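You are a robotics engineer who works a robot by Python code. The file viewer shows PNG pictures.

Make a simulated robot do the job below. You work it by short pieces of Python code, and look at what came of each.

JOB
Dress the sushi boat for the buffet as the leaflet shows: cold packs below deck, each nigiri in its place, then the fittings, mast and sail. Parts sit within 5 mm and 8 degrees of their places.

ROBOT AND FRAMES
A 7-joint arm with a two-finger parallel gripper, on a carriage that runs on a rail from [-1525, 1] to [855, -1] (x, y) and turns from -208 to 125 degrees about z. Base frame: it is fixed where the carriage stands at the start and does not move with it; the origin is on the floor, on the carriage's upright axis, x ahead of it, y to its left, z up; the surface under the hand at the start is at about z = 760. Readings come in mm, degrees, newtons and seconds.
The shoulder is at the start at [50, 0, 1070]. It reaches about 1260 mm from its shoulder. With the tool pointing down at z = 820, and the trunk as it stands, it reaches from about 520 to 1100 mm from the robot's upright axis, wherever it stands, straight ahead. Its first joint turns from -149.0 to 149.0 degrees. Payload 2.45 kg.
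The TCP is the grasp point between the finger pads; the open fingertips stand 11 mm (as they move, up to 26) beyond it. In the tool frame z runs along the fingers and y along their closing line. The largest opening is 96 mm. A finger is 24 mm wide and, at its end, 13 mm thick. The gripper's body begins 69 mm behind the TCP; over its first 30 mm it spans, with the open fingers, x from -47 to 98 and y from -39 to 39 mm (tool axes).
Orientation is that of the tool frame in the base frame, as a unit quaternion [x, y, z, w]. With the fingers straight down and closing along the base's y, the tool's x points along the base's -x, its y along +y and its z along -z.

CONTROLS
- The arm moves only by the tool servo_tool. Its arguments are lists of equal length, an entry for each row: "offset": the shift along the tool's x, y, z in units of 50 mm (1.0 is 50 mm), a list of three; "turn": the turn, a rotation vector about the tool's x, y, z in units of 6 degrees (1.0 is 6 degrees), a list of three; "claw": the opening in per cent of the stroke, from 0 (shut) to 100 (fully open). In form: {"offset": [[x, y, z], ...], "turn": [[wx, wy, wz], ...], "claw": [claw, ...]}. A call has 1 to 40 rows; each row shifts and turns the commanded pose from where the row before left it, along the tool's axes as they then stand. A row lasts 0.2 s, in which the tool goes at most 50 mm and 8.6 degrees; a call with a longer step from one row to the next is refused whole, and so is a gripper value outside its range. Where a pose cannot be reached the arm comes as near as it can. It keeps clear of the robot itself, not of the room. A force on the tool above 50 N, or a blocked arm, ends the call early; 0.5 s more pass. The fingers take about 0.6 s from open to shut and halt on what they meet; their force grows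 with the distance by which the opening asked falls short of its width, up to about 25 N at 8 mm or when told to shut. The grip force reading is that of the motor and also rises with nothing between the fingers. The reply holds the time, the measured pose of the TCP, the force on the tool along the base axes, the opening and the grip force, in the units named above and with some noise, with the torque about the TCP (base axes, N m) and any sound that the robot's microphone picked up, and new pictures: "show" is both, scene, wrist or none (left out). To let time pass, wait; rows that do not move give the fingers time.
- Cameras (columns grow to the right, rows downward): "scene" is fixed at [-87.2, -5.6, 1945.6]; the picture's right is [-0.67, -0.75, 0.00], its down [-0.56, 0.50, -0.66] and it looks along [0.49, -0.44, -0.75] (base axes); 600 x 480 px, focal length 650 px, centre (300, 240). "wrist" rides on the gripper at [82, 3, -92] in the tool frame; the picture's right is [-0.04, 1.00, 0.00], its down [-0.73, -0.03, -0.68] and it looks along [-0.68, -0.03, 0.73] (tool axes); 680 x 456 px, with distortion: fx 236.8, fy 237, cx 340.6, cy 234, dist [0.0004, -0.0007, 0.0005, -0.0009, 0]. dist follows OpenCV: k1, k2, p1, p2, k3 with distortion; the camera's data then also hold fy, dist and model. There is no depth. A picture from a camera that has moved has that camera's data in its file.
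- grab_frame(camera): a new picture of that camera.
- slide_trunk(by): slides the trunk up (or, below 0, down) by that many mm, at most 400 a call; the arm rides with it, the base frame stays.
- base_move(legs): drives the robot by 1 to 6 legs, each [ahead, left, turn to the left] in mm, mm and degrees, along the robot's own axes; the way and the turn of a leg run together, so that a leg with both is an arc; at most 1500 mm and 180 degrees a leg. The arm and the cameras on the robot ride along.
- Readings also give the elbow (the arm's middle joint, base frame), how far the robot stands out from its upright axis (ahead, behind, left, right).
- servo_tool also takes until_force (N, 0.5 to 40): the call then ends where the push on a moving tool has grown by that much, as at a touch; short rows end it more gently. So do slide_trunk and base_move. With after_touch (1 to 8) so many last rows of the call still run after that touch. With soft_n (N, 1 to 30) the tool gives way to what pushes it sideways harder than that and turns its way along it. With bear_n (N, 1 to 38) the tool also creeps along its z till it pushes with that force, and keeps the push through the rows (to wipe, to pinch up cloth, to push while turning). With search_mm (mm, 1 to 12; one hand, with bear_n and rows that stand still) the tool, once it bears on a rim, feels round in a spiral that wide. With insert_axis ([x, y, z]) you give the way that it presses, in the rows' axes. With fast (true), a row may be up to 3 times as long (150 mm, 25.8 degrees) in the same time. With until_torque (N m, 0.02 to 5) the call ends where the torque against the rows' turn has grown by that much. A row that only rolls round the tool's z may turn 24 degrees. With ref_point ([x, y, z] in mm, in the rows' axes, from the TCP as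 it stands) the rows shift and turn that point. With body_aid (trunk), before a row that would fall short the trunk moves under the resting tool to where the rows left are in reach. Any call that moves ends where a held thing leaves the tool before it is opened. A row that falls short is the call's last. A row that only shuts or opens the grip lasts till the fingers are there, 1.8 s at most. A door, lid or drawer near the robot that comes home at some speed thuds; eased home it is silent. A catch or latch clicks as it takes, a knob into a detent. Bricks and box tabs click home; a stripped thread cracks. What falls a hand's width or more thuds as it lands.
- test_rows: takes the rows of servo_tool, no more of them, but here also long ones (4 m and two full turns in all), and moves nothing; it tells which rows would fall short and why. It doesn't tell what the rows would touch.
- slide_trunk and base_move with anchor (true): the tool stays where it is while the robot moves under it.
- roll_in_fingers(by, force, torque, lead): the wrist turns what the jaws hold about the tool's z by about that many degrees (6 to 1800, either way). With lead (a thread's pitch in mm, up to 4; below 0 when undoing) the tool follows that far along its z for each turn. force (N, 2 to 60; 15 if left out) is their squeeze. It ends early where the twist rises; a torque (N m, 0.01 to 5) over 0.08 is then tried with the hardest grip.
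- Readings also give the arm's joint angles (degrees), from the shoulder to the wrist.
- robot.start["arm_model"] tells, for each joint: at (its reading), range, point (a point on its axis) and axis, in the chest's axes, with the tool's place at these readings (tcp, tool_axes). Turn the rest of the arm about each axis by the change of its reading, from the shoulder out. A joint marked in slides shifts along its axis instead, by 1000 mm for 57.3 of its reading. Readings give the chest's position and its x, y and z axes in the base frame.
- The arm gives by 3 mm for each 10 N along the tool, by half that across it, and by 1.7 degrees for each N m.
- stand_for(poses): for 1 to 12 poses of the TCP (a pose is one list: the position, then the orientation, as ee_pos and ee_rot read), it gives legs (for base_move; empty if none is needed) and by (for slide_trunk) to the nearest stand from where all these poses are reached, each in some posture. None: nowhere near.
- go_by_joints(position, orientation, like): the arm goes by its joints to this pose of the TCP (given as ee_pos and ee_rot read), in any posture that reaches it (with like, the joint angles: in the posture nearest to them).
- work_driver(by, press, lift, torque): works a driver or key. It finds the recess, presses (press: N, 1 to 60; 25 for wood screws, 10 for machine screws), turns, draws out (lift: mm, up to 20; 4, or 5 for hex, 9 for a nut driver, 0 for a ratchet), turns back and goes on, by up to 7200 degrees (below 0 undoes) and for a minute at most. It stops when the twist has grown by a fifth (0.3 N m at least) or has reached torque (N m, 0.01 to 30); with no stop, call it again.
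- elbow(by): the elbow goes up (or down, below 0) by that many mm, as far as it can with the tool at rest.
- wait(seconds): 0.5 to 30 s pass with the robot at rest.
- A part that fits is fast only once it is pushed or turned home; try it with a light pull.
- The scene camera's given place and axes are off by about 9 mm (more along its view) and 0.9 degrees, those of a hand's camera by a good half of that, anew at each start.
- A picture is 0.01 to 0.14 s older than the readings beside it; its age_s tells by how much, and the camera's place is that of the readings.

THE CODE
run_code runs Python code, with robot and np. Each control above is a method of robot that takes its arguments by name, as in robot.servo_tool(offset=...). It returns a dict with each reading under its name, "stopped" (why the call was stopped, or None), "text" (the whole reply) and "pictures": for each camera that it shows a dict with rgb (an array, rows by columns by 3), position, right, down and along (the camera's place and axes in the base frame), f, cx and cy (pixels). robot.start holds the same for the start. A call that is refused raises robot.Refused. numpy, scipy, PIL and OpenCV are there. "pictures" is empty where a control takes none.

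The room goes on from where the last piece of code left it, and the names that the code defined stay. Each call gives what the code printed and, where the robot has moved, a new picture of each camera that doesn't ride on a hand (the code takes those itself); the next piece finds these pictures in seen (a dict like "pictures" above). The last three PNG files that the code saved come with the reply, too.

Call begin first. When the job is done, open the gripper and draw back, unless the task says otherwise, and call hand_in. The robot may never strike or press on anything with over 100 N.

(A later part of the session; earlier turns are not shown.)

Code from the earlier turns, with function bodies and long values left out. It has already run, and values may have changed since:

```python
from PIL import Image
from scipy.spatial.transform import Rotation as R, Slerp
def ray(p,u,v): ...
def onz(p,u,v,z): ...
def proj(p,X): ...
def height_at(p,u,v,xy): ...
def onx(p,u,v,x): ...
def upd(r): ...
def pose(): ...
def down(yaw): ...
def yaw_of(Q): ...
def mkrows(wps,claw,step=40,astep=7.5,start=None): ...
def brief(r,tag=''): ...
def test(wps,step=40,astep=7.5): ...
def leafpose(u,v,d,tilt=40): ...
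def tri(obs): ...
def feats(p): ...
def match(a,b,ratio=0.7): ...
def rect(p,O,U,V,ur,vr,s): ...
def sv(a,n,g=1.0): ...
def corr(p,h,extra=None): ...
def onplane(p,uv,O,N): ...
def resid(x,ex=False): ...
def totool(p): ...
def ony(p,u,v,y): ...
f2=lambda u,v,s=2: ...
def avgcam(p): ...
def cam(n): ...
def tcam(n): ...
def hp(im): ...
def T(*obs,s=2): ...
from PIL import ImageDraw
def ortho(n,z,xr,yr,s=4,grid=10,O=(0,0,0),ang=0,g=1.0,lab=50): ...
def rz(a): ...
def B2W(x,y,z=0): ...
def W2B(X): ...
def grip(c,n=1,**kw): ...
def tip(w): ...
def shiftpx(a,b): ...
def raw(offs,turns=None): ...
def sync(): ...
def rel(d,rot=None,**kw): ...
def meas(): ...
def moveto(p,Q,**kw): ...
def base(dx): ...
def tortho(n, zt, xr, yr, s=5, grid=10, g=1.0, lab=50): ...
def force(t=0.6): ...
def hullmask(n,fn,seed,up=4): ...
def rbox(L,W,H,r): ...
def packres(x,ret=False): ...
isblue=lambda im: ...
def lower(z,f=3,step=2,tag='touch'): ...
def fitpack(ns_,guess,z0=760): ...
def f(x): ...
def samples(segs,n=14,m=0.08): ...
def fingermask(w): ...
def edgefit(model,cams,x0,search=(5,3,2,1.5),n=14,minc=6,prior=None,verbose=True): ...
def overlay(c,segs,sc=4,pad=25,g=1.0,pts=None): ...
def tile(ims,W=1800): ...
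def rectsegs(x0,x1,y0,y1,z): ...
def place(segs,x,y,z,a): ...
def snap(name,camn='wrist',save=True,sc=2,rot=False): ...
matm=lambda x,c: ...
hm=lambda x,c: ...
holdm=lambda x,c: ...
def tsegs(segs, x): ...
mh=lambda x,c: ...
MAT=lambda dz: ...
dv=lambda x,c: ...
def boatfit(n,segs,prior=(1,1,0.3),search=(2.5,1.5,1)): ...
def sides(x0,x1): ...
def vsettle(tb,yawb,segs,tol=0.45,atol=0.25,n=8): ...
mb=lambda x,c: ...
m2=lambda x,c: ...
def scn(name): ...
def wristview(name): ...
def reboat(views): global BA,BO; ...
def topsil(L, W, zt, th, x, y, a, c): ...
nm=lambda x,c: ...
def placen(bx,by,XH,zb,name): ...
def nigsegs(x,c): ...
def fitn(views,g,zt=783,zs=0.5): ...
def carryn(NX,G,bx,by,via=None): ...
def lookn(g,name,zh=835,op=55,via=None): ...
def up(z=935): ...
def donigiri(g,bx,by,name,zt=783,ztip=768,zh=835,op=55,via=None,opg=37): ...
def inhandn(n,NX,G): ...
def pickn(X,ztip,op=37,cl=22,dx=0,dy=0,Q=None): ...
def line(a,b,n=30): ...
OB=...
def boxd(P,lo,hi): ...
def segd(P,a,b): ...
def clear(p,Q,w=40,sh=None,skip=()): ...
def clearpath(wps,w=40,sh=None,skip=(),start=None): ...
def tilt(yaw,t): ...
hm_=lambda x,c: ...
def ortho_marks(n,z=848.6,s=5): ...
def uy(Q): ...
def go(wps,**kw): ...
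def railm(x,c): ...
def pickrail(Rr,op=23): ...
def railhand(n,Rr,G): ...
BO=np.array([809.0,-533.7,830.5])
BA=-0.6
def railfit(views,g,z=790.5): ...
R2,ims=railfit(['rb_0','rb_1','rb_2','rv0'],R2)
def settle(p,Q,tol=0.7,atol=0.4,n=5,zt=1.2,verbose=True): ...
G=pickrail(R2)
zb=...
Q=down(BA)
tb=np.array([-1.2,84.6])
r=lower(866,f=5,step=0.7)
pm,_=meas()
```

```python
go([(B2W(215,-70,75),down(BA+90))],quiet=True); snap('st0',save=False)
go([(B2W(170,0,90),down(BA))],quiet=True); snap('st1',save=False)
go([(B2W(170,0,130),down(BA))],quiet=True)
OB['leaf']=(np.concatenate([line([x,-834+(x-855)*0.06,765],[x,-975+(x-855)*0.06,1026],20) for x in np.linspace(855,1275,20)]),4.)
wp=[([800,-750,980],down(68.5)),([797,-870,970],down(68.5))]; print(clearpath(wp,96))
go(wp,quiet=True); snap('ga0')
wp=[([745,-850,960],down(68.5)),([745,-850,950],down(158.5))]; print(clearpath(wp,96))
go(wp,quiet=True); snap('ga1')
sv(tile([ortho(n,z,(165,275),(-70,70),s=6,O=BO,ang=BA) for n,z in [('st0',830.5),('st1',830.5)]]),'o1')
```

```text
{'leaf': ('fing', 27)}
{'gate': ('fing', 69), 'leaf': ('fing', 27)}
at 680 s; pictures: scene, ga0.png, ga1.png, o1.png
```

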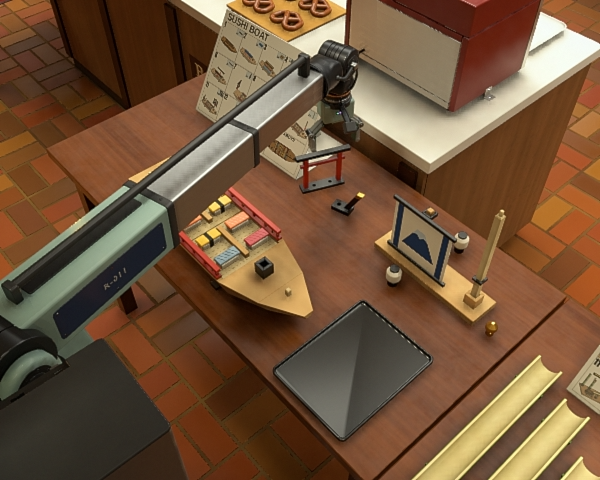

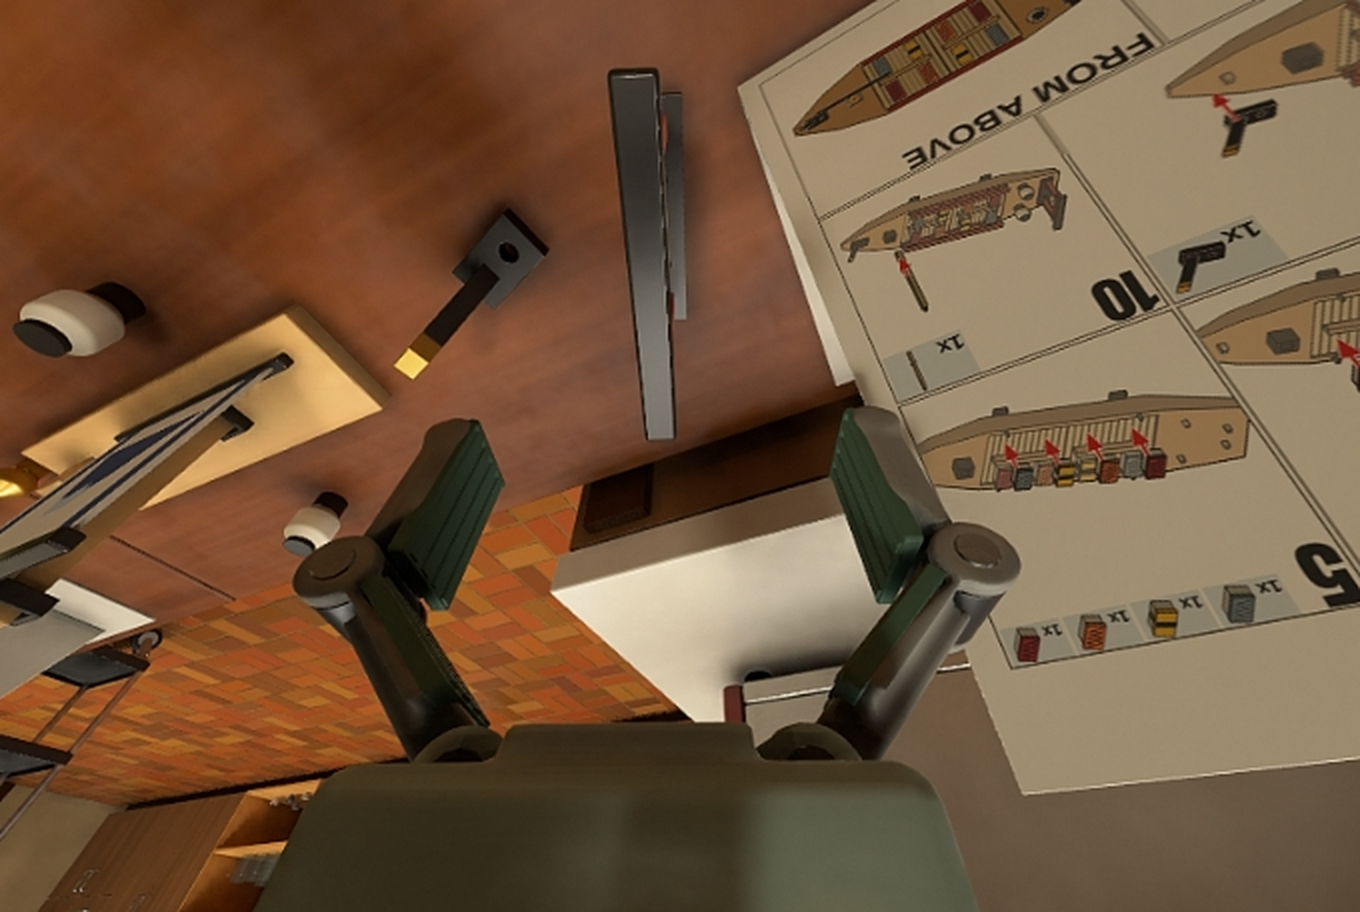

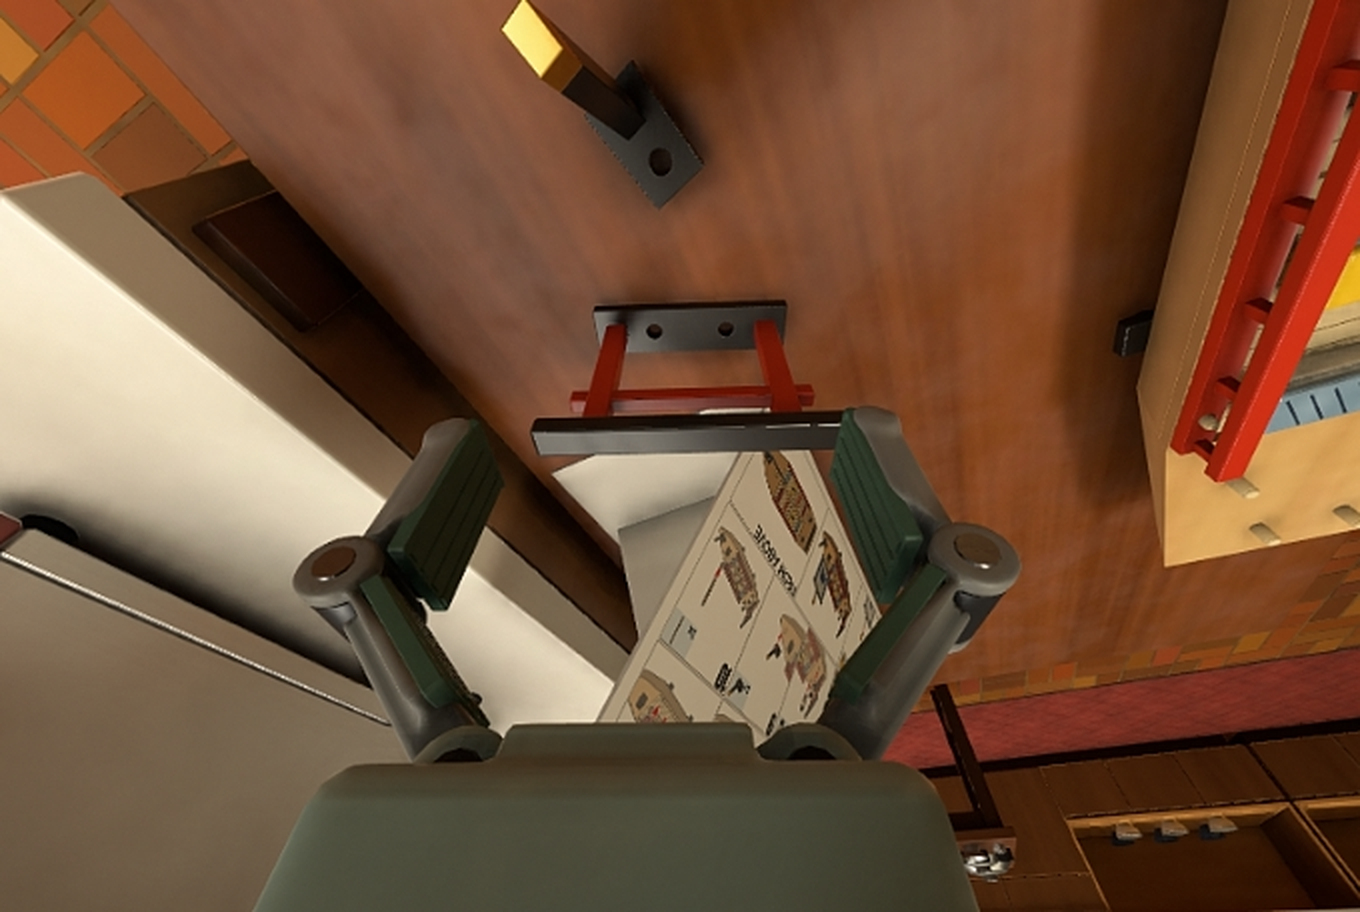

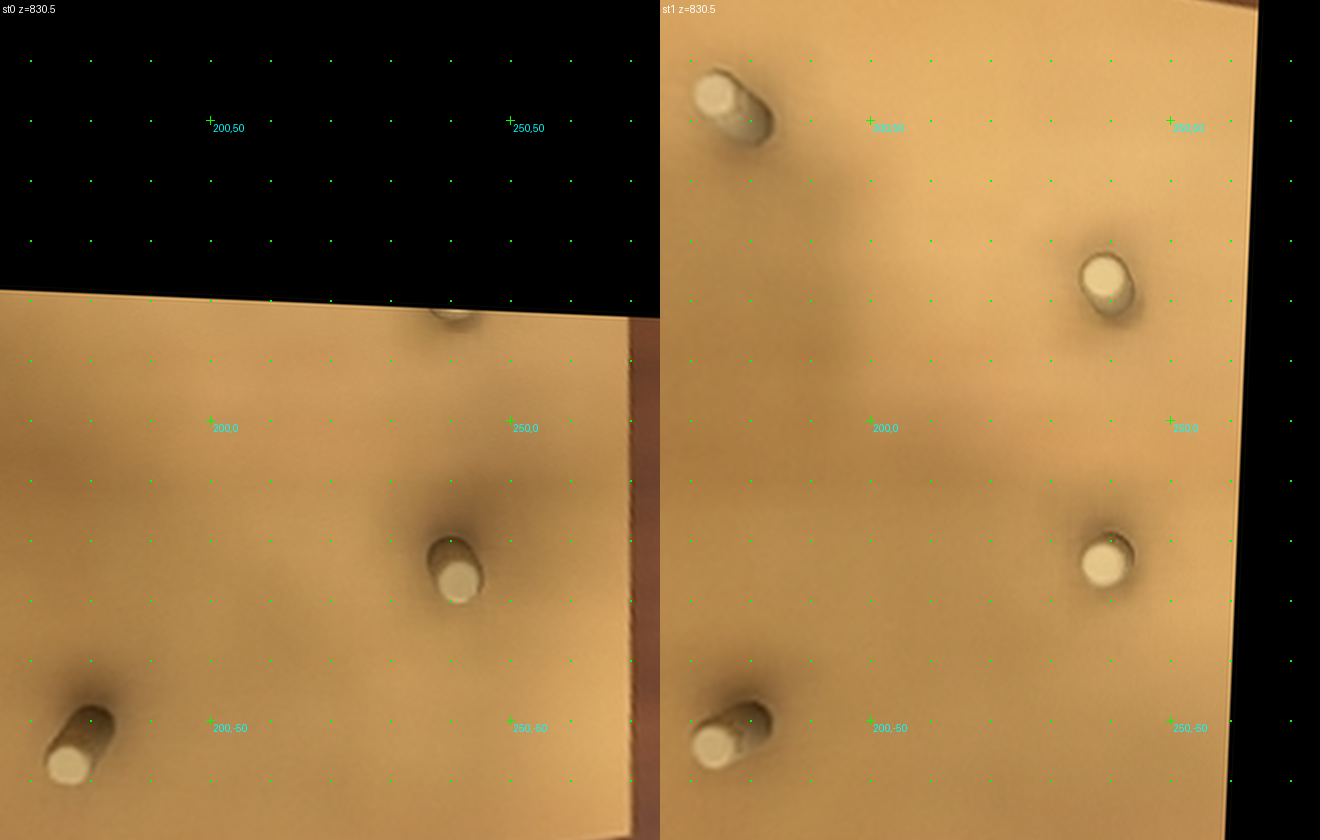

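```python
print('beam',T(('ga0',647,440),('ga1',533,432)),T(('ga0',674,439),('ga1',538,456)))
print('foot',T(('ga0',686,319),('ga1',597,350)), T(('ga0',682,94),('ga1',782,347)))
print('holes',T(('ga1',654,332),('d9',171,317),('d13',1309,145)),T(('ga1',725,330),('d9',250,338),('ne2',1274,448)))
def circ(x,y,z,r,n=12):
    a=np.linspace(0,2*np.pi,n+1); P=np.c_[x+r*np.cos(a),y+r*np.sin(a),np.full(n+1,z)]; return [[P[i],P[i+1]] for i in range(n)]
sv(tile([ortho(n,z,(-80,80),(-30,30),s=6,O=[798,-868],ang=68.5,g=1.5) for n,z in [('ga0',866),('ga1',866),('ga1',767),('d9',767)]],2000),'o1')
```

```text
beam (array([ 759.8, -922.8,  877.1]), [0.99, 1.14]) (array([ 772.2, -928.6,  876.9]), [0.39, 0.44])
foot (array([ 782.6, -920.9,  766.3]), [0.19, 0.19]) (array([ 827.2, -812.8,  768.5]), [1.18, 0.78])
holes (array([ 783.5, -879.7,  771.5]), [0.67, 0.73, 1.6]) (array([ 801.1, -841. ,  768.9]), [0.42, 0.16, 0.73])
at 680 s; pictures: o1.png
```

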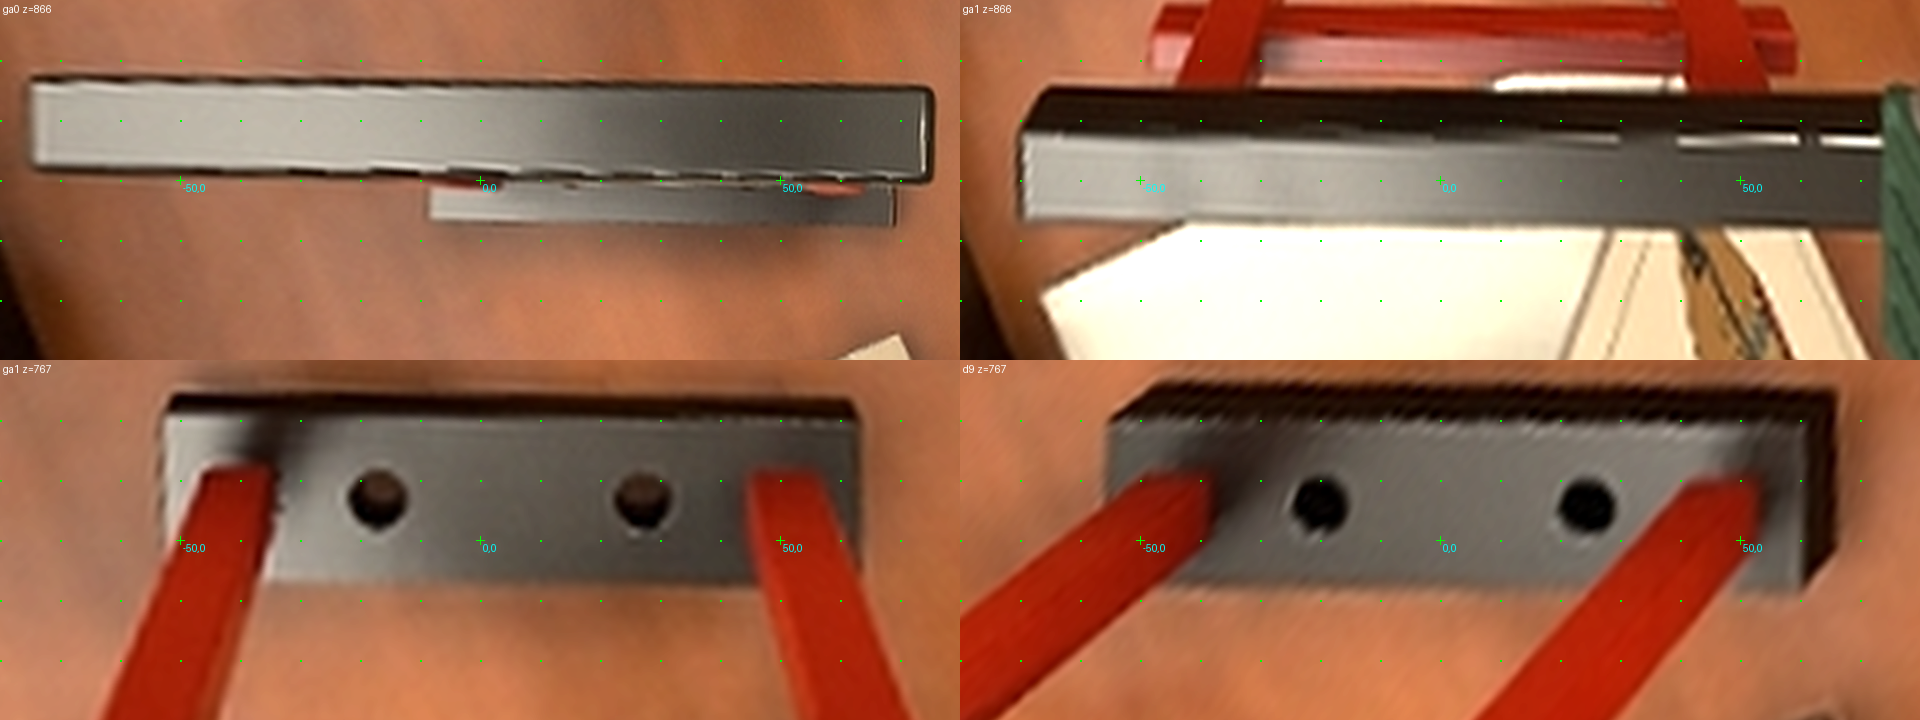

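```python
def gatem(x,c): return place(rectsegs(-x[3],x[3],-x[4],x[4],x[5])+rectsegs(-58,58,-14,14,x[6])+circ(22,0,x[6],5,4)*0,x[0],x[1],0,x[2])
cs=[cam(n) for n in ['ga0','ga1','d9','ra2']]
GT=edgefit(gatem,cs,[793,-860.7,68,71,7.3,877,768.5],search=(2,1.5,1),n=12,minc=8)
wp=[([750,-850,960],down(68)),([GT[0],GT[1],950],down(GT[2])),([GT[0],GT[1],920],down(GT[2]))]; print(clearpath(wp,30,skip=['gate']))
go(wp,claw=32,quiet=True,step=20); settle([GT[0],GT[1],920],down(GT[2]),n=3); snap('ga2',save=False)
cs.append(cam('ga2'))
GT=edgefit(gatem,cs,GT,search=(2,1.5,1),n=12,minc=8)
sv(tile([overlay(c,gatem(GT,c),4,pad=10,g=1.4) for c in cs]),'o1')
```

```text
fit [792.3, -860.21, 67.81, 70.92, 7.29, 876.39, 769.94] n 252 med 0.2
{'leaf': ('fing', 40)}
settled 1 [ 792.7 -860.8  921.1] err [-0.4  0.5 -1.1] [-0.13, -0.09, -0.09]
fit [792.26, -860.52, 67.78, 71.2, 7.25, 876.28, 769.77] n 322 med 0.22
at 685 s; pictures: scene, o1.png
```

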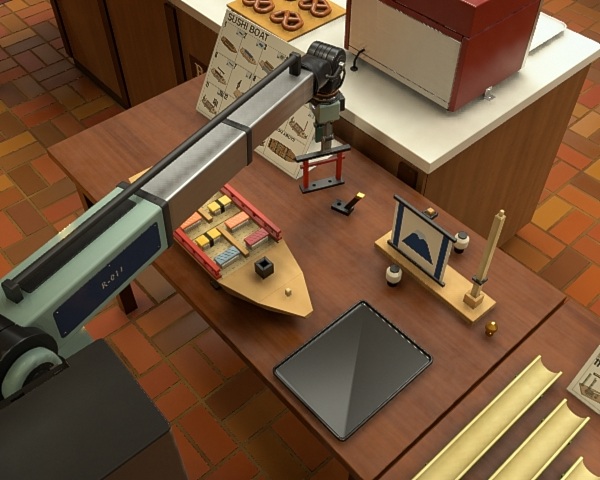

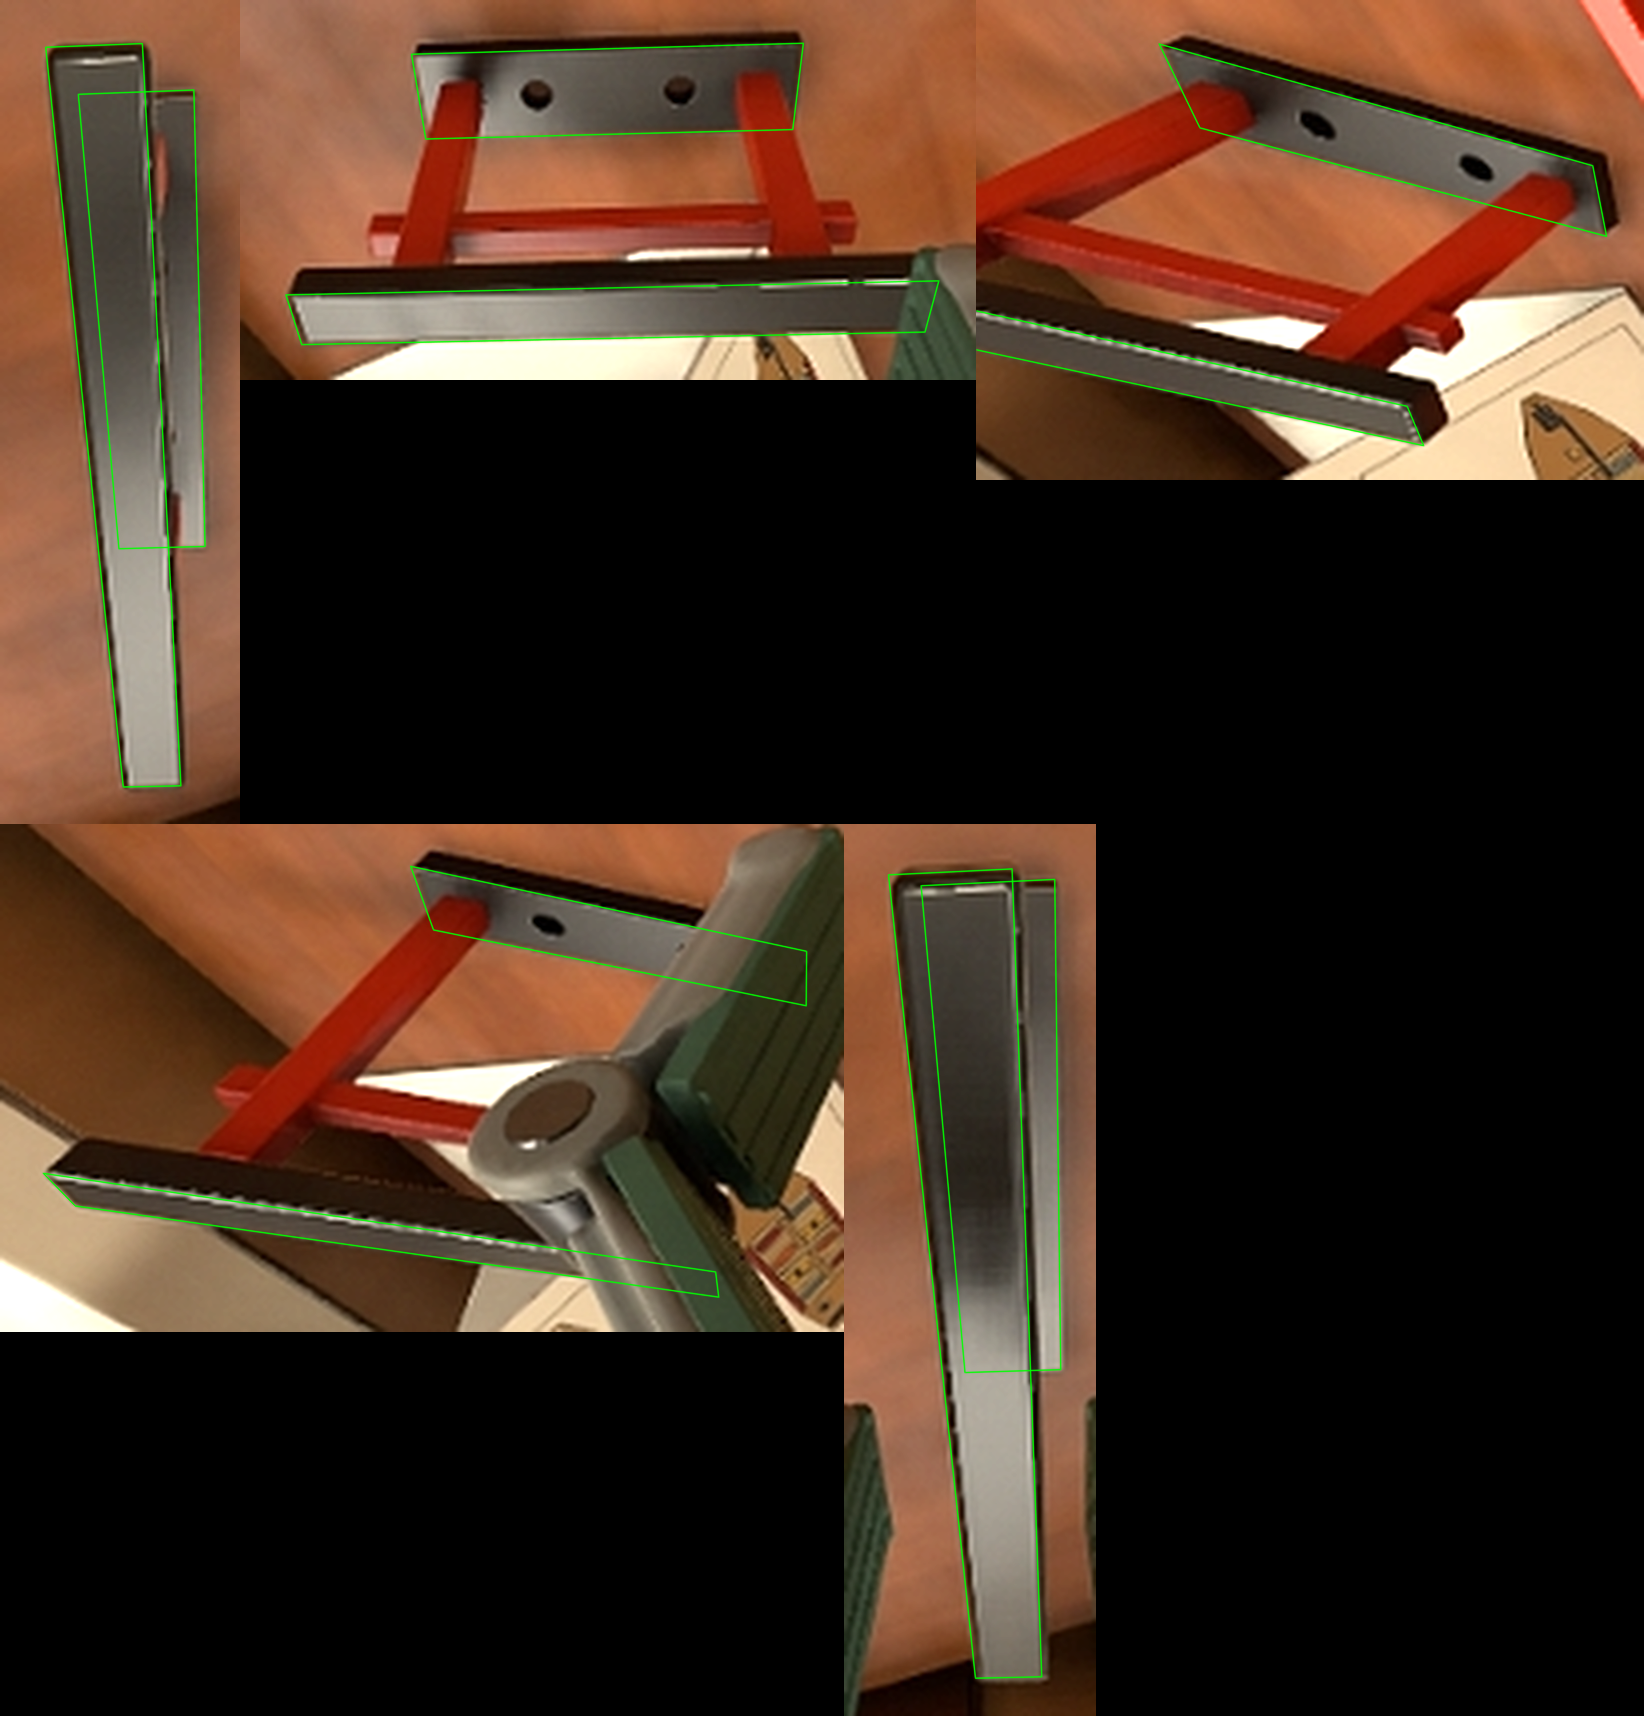

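```python
Q=down(GT[2]); P=GT[:2]
r=go([([*P,880],Q)],step=4,until_force=2.5,quiet=True)
if not r['stopped']:
    settle([*P,880],Q,n=5,tol=0.7,atol=0.25,zt=1.5); snap('gp0',save=False)
    r=grip(12); r=grip(0); brief(r,'grip'); G=meas(); snap('gp1',save=False)
    rel([0,0,12],step=4,quiet=True); snap('gp2',save=False)
    d0=G[1].inv().apply(np.r_[GT[:2],760]-G[0])*[1,-1,-1]; print('foot expected',d0)
    def gatehand(n,d0):
        c=tcam(n); c['w']=14
        foot=lambda x,c:tsegs([[[-10,-14,9.5],[56,-14,9.5]],[[-58,-14,9.5],[-30,-14,9.5]],[[-58,-13,9.5],[-58,-5,9.5]],[[58,-13,9.5],[58,-6,9.5]]],[x[0],x[1],x[2],d0[2]])
        X=edgefit(foot,[c],[d0[0],d0[1],0],search=(2.5,1.5,1),n=10,prior=[2,2,0.5],minc=4)
        return X,overlay(c,tsegs(rectsegs(-58,58,-14,14,9.5),[X[0],X[1],X[2],d0[2]]),6,pad=25,g=1.5)
    sv(tile([gatehand(n,d0)[1] for n in ['gp0','gp1','gp2']]),'o1')
```

```text
settled 0 [ 792.2 -860.9  880.5] err [ 0.   0.4 -0.5] [-0.1, -0.03, -0.1]
grip t 688.8 pos [ 792.4 -860.2  880.5] yaw 68.0 z [  -0.1    0.2 -100. ] F [0.4, -0.1, 0.2] w 15.5 gf 24.9 J [71.8, 83.4, 12.8, 12.8, 0.0, -83.6, 39.5] stop None []
foot expected [  -0.1   -0.1 -120.6]
fit [-0.4, 0.27, -0.27] n 21 med 0.18
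fit [-1.13, 0.3, -0.31] n 21 med 0.19
fit [-1.15, 0.3, -0.29] n 21 med 0.17
at 690 s; pictures: scene, o1.png
```

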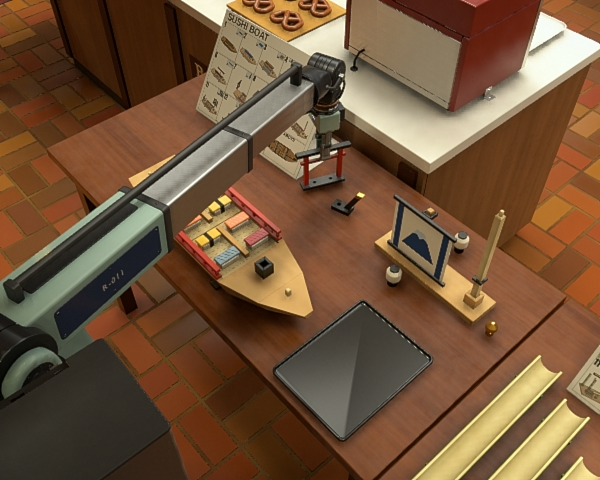

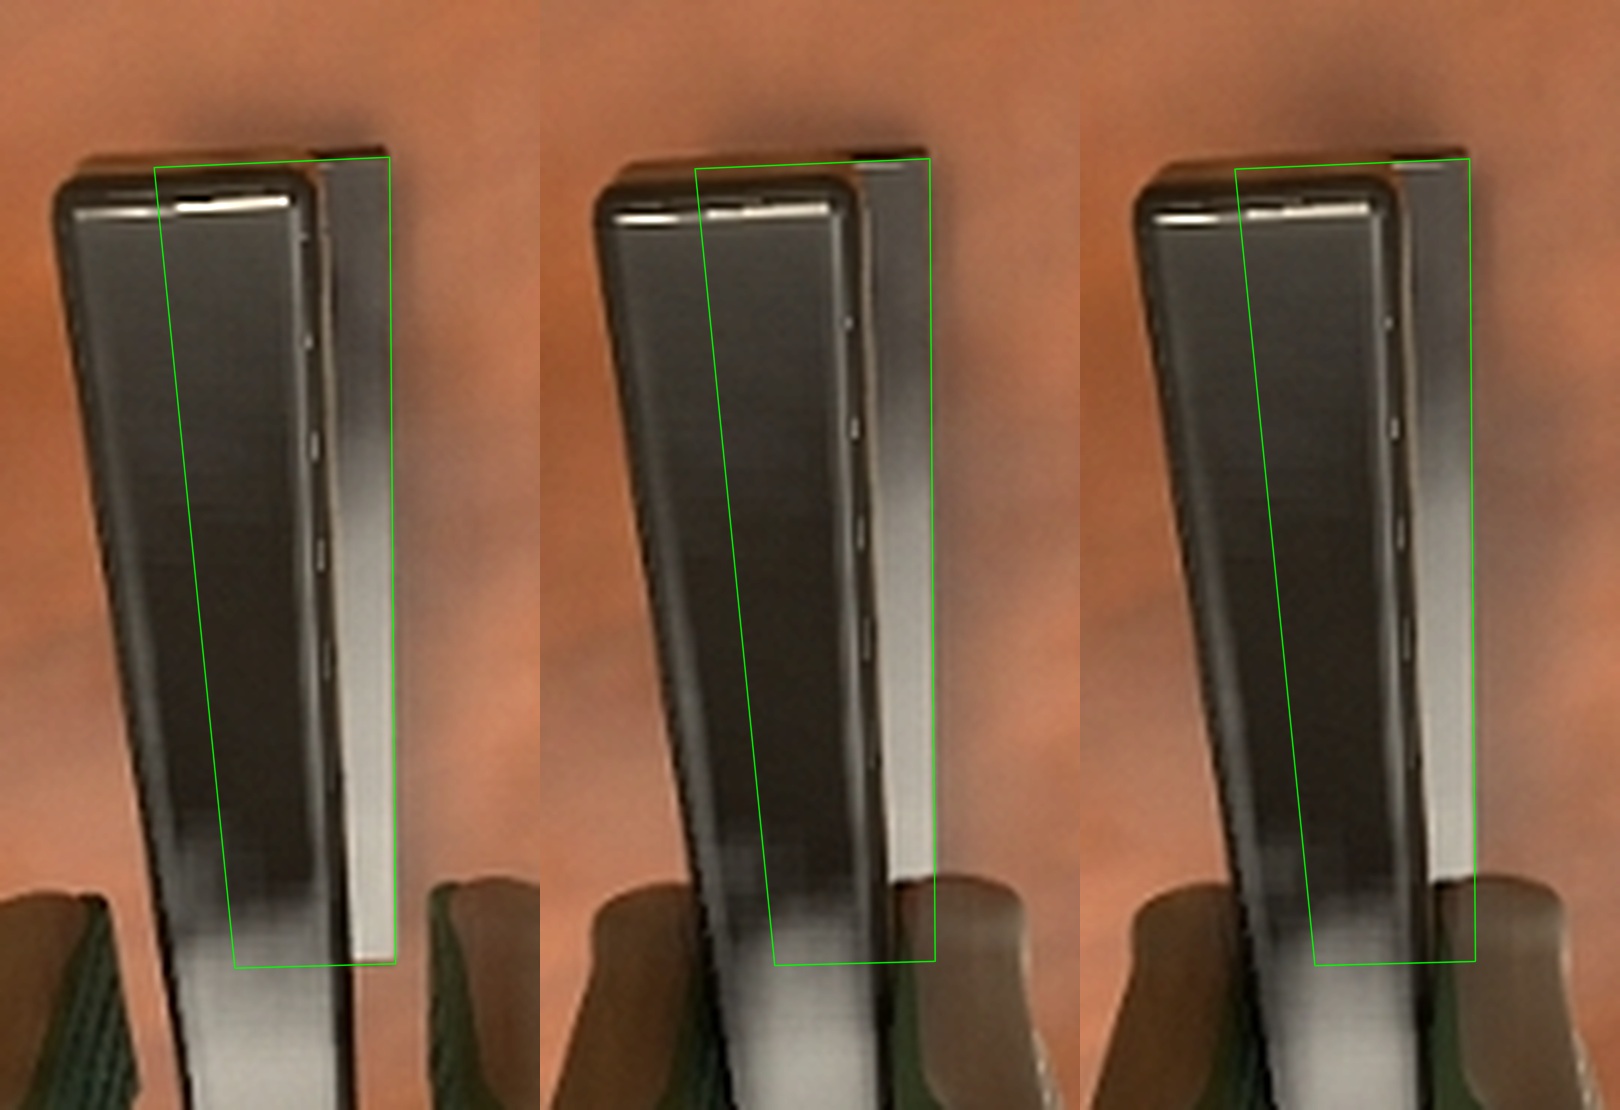

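```python
def settle_pt(X,off,Q,tol=0.6,atol=0.35,n=8,zt=1.2):
    # off: point in a z-up hand frame; X: where it should be
    ot=np.array(off,float)*[1,-1,-1]
    for i in range(n+1):
        pm,Qm=meas(); e=np.array(X,float)-(pm+Qm.apply(ot)); a=(Q*Qm.inv()).as_rotvec()
        if (np.linalg.norm(e[:2])<tol and abs(e[2])<zt and np.degrees(np.linalg.norm(a))<atol) or i==n: break
        dR=R.from_rotvec(a*0.5); k=0.85 if i==0 or np.linalg.norm(e)>2.5 else 0.55
        rel(e*k-(dR.apply(Qm.apply(ot))-Qm.apply(ot)),dR,quiet=True,step=10)
    print('settled pt',i,'err',e,np.round(np.degrees(a),2).tolist())
def tcp_for(X,off,Q): return np.array(X,float)-Q.apply(np.array(off,float)*[1,-1,-1])
BO=np.array([809.0,-534.1,830.5])
off=[-0.5,0.3,-120.5]; Q=down(BA+90+0.3)
wp=[([790,-858,1010],None),([800,-720,1010],None),(tcp_for(B2W(240,0,58),off,Q),Q)]; print(clearpath(wp,15,skip=['gate']))
go(wp,step=18,quiet=True); OB.pop('gate')
snap('gp3',save=False); XG,im=gatehand('gp3',d0); sv(im,'o1')
go([(tcp_for(B2W(240,0,26),off,Q),Q)],step=6,quiet=True,until_force=3); settle_pt(B2W(240,0,25),off,Q,n=2,tol=1)
go([(tcp_for(B2W(240,0,16),off,Q),Q)],step=3,quiet=True,until_force=2.5); settle_pt(B2W(240,0,15),off,Q)
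r=lower(830.5+120.5-3,f=2.5,step=1); print('seat at',951,r['moment']); snap('gp4')
```

```text
{'leaf': ('fing', 41)}
fit [-0.47, 0.22, -0.06] n 21 med 0.13
settled pt 1 err [0.6 0.7 0.9] [0.12, 0.04, 0.05]
settled pt 2 err [ 0.  -0.5  1. ] [0.11, 0.04, 0.01]
touch t 706.0 pos [1049.5 -537.1  951.1] yaw 89.7 z [  -0.    -0.3 -100. ] F [-0.1, 0.3, -0.6] w 15.5 gf 24.8 J [44.7, 87.4, 8.3, 8.3, -0.1, -87.4, 44.8] stop stopped in row 19: the force on the tool changed by as much as was asked; the commanded pose now lies on the row's line, as far along as the tool got []
  lower -> [1049.5 -536.2  950.4] F [-0.2 -0.1  0.2] stopped
seat at 951 [0.03, 0.02, 0.02]
at 707 s; pictures: scene, o1.png, gp4.png
```

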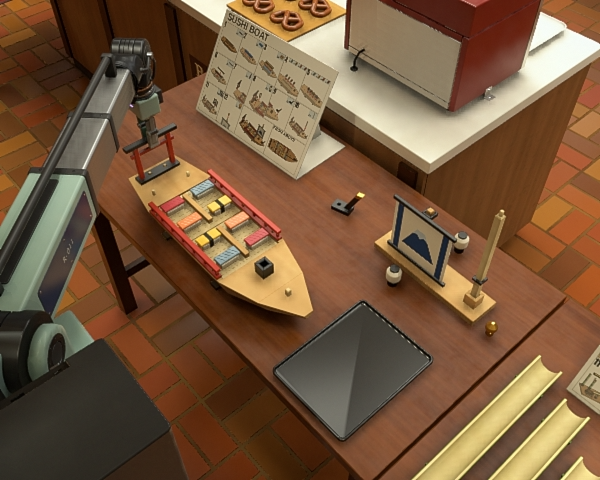

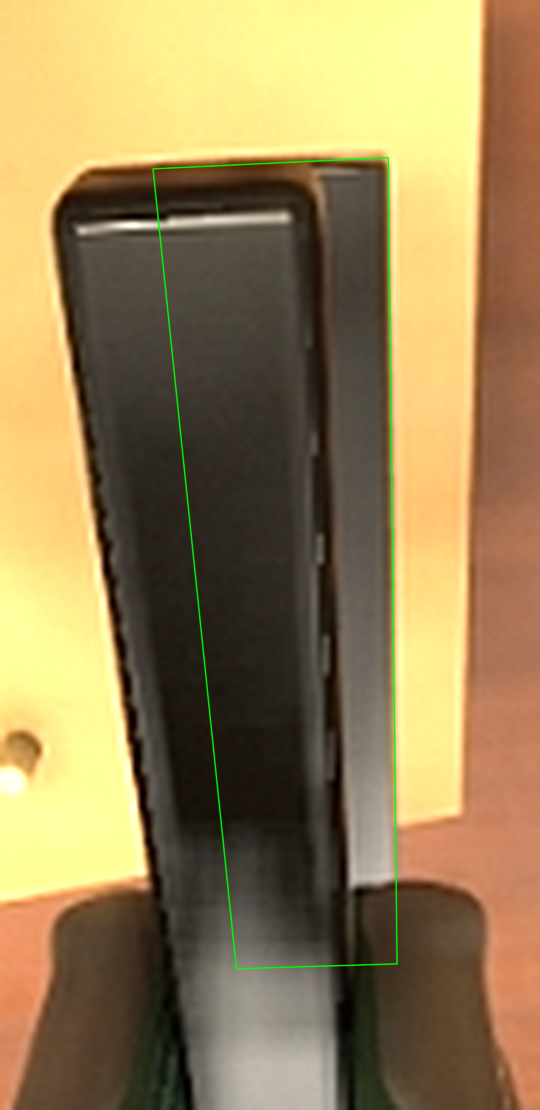

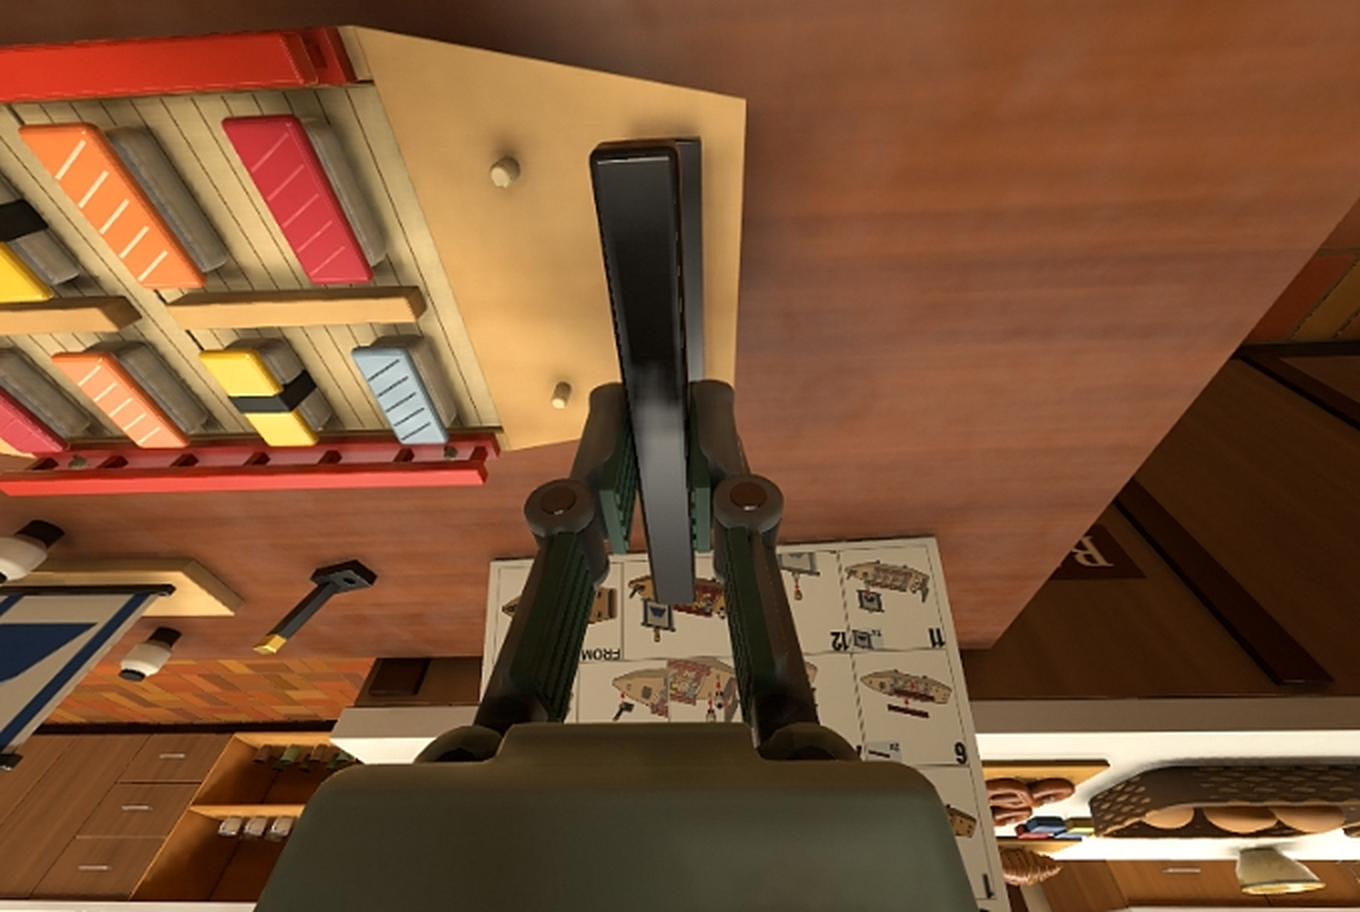

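```python
r=lower(944,f=5,step=0.7)
grip(30,2); rel([0,0,55],step=6,until_force=3,quiet=True); up(1020)
OB['gate']=(np.concatenate([line(B2W(240,-71,z),B2W(240,71,z),15) for z in (111,)]+[line(B2W(240,s*45,0),B2W(240,s*45,110)) for s in(-1,1)]),8.)
go([(B2W(170,0,190),down(180))],claw=60,quiet=True); snap('gv0')
wp=[([560,-680,1000],down(180)),([450,-761,980],down(180)),([450,-761,900],down(180))]; print(clearpath(wp,58))
go(wp,quiet=True,step=30); snap('la0',save=False)
wp=[([450,-761,858],down(180))]; print(clearpath(wp,58))
go(wp,quiet=True,step=10,until_force=3); snap('la1')
```

```text
touch t 708.4 pos [1049.4 -537.3  951. ] yaw 89.7 z [   0.1   -0.1 -100. ] F [-0.1, -0.5, 0.5] w 15.5 gf 25.0 J [44.7, 87.4, 8.3, 8.3, 0.0, -87.4, 44.7] stop stopped in row 7: the force on the tool changed by as much as was asked; the commanded pose now lies on the row's line, as far along as the tool got []
  lower -> [1049.3 -536.4  950.3] F [0.2 0.4 0.2] stopped
{'sail': ('fing', 12), 'post': ('fing', 17), 'lanN': ('fing', 64), 'gate': ('fing', 73)}
{'sail': ('fing', 12), 'post': ('fing', 17), 'lanN': ('fing', 28)}
at 724 s; pictures: scene, gv0.png, la1.png
```

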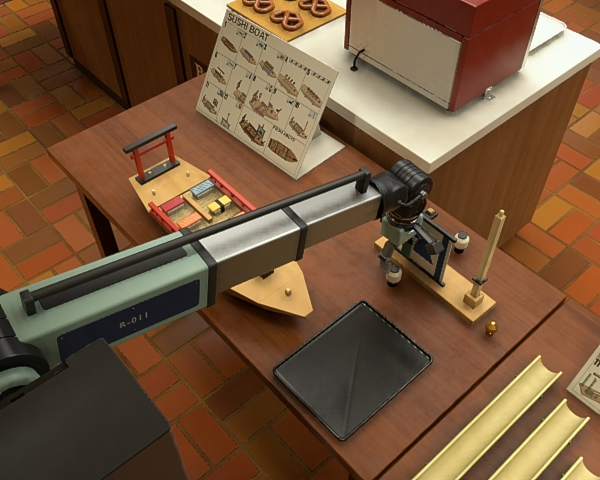

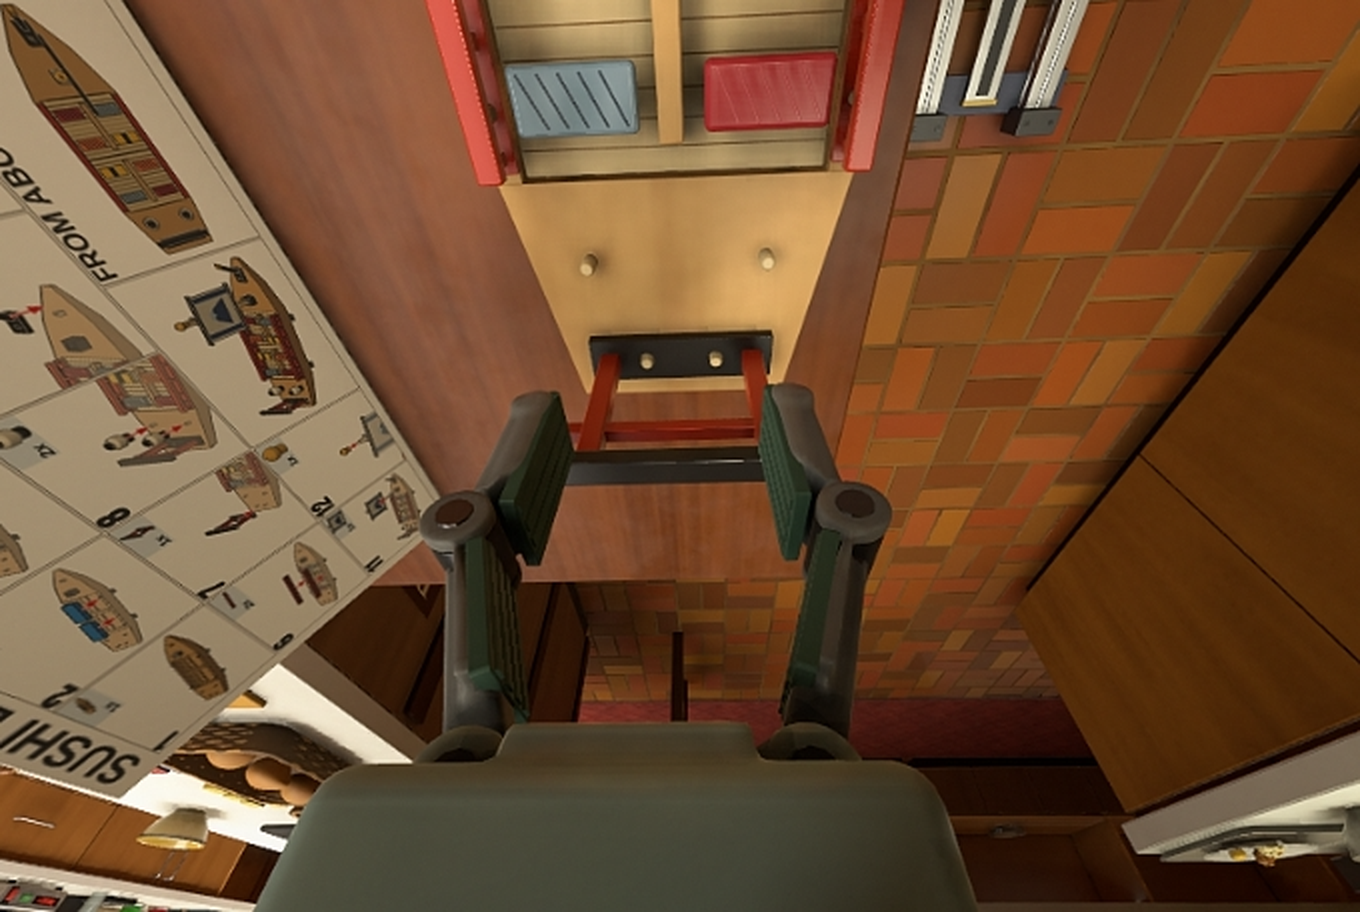

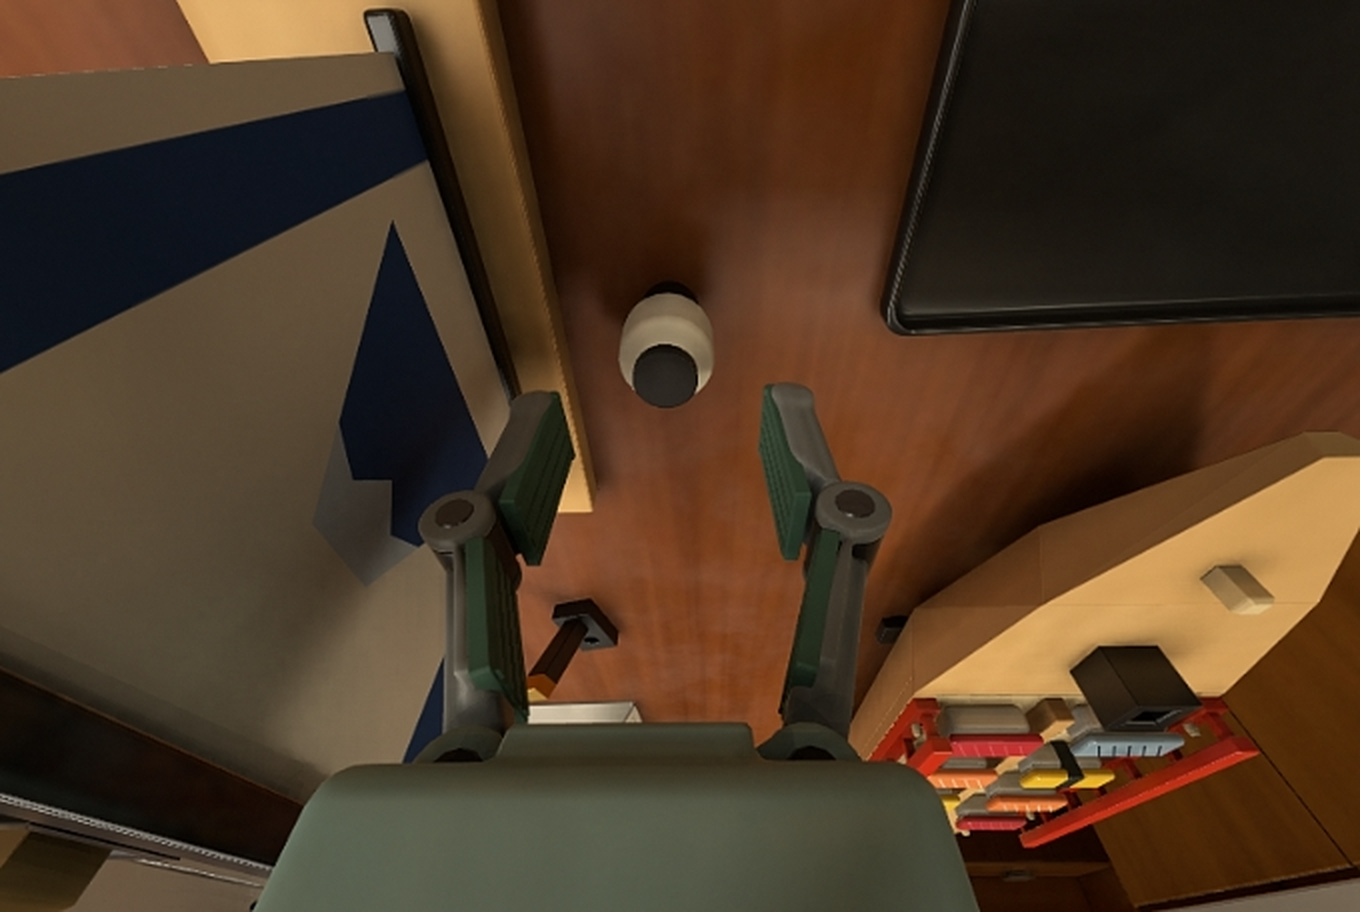

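```python
capm=lambda x,c:np.array(circ(x[0],x[1],x[2],x[3],12))
cs=[cam(n) for n in ['la0','la1','na1','na0','ra1','s1','s5']]
LN_=edgefit(capm,cs,[450,-761,813,11],search=(3,2,1.5,1),n=3,minc=6)
def sideview(n,P,zr,hw=30,s=8,g=1.3):
    c=cam(n); d=np.r_[np.array(P[:2])-c['position'][:2],0]; d/=np.linalg.norm(d); U=np.cross(d,[0,0,1])
    im=Image.fromarray(np.clip(rect(c,[P[0],P[1],0],U,[0,0,1],(-hw,hw),zr,s)*g,0,255).astype(np.uint8)); dr=ImageDraw.Draw(im)
    for z in range(int(np.ceil(zr[0]/5)*5),int(zr[1]),5):
        for x in range(-hw+hw%5,hw,5):
            u=(x+hw)*s; v=(zr[1]-z)*s; dr.rectangle([u,v,u+1,v+1],fill=(0,255,0) if x else (255,0,0))
        if z%10==0: dr.text((2,(zr[1]-z)*s-5),str(z),fill=(0,255,255))
    dr.text((30,3),n+' el %.0f'%np.degrees(np.arctan2(c['position'][2]-np.mean(zr),np.linalg.norm(np.array(P[:2])-c['position'][:2]))))
    return np.array(im)
sv(tile([overlay(c,capm(LN_,c),6,pad=16,g=1.3) for c in cs]+[sideview(n,LN_,(750,825)) for n in ['nh1','rh3','ga0']]),'o1')
```

```text
fit [449.77, -762.38, 813.22, 11.48] n 209 med 0.33
at 724 s; pictures: o1.png
```

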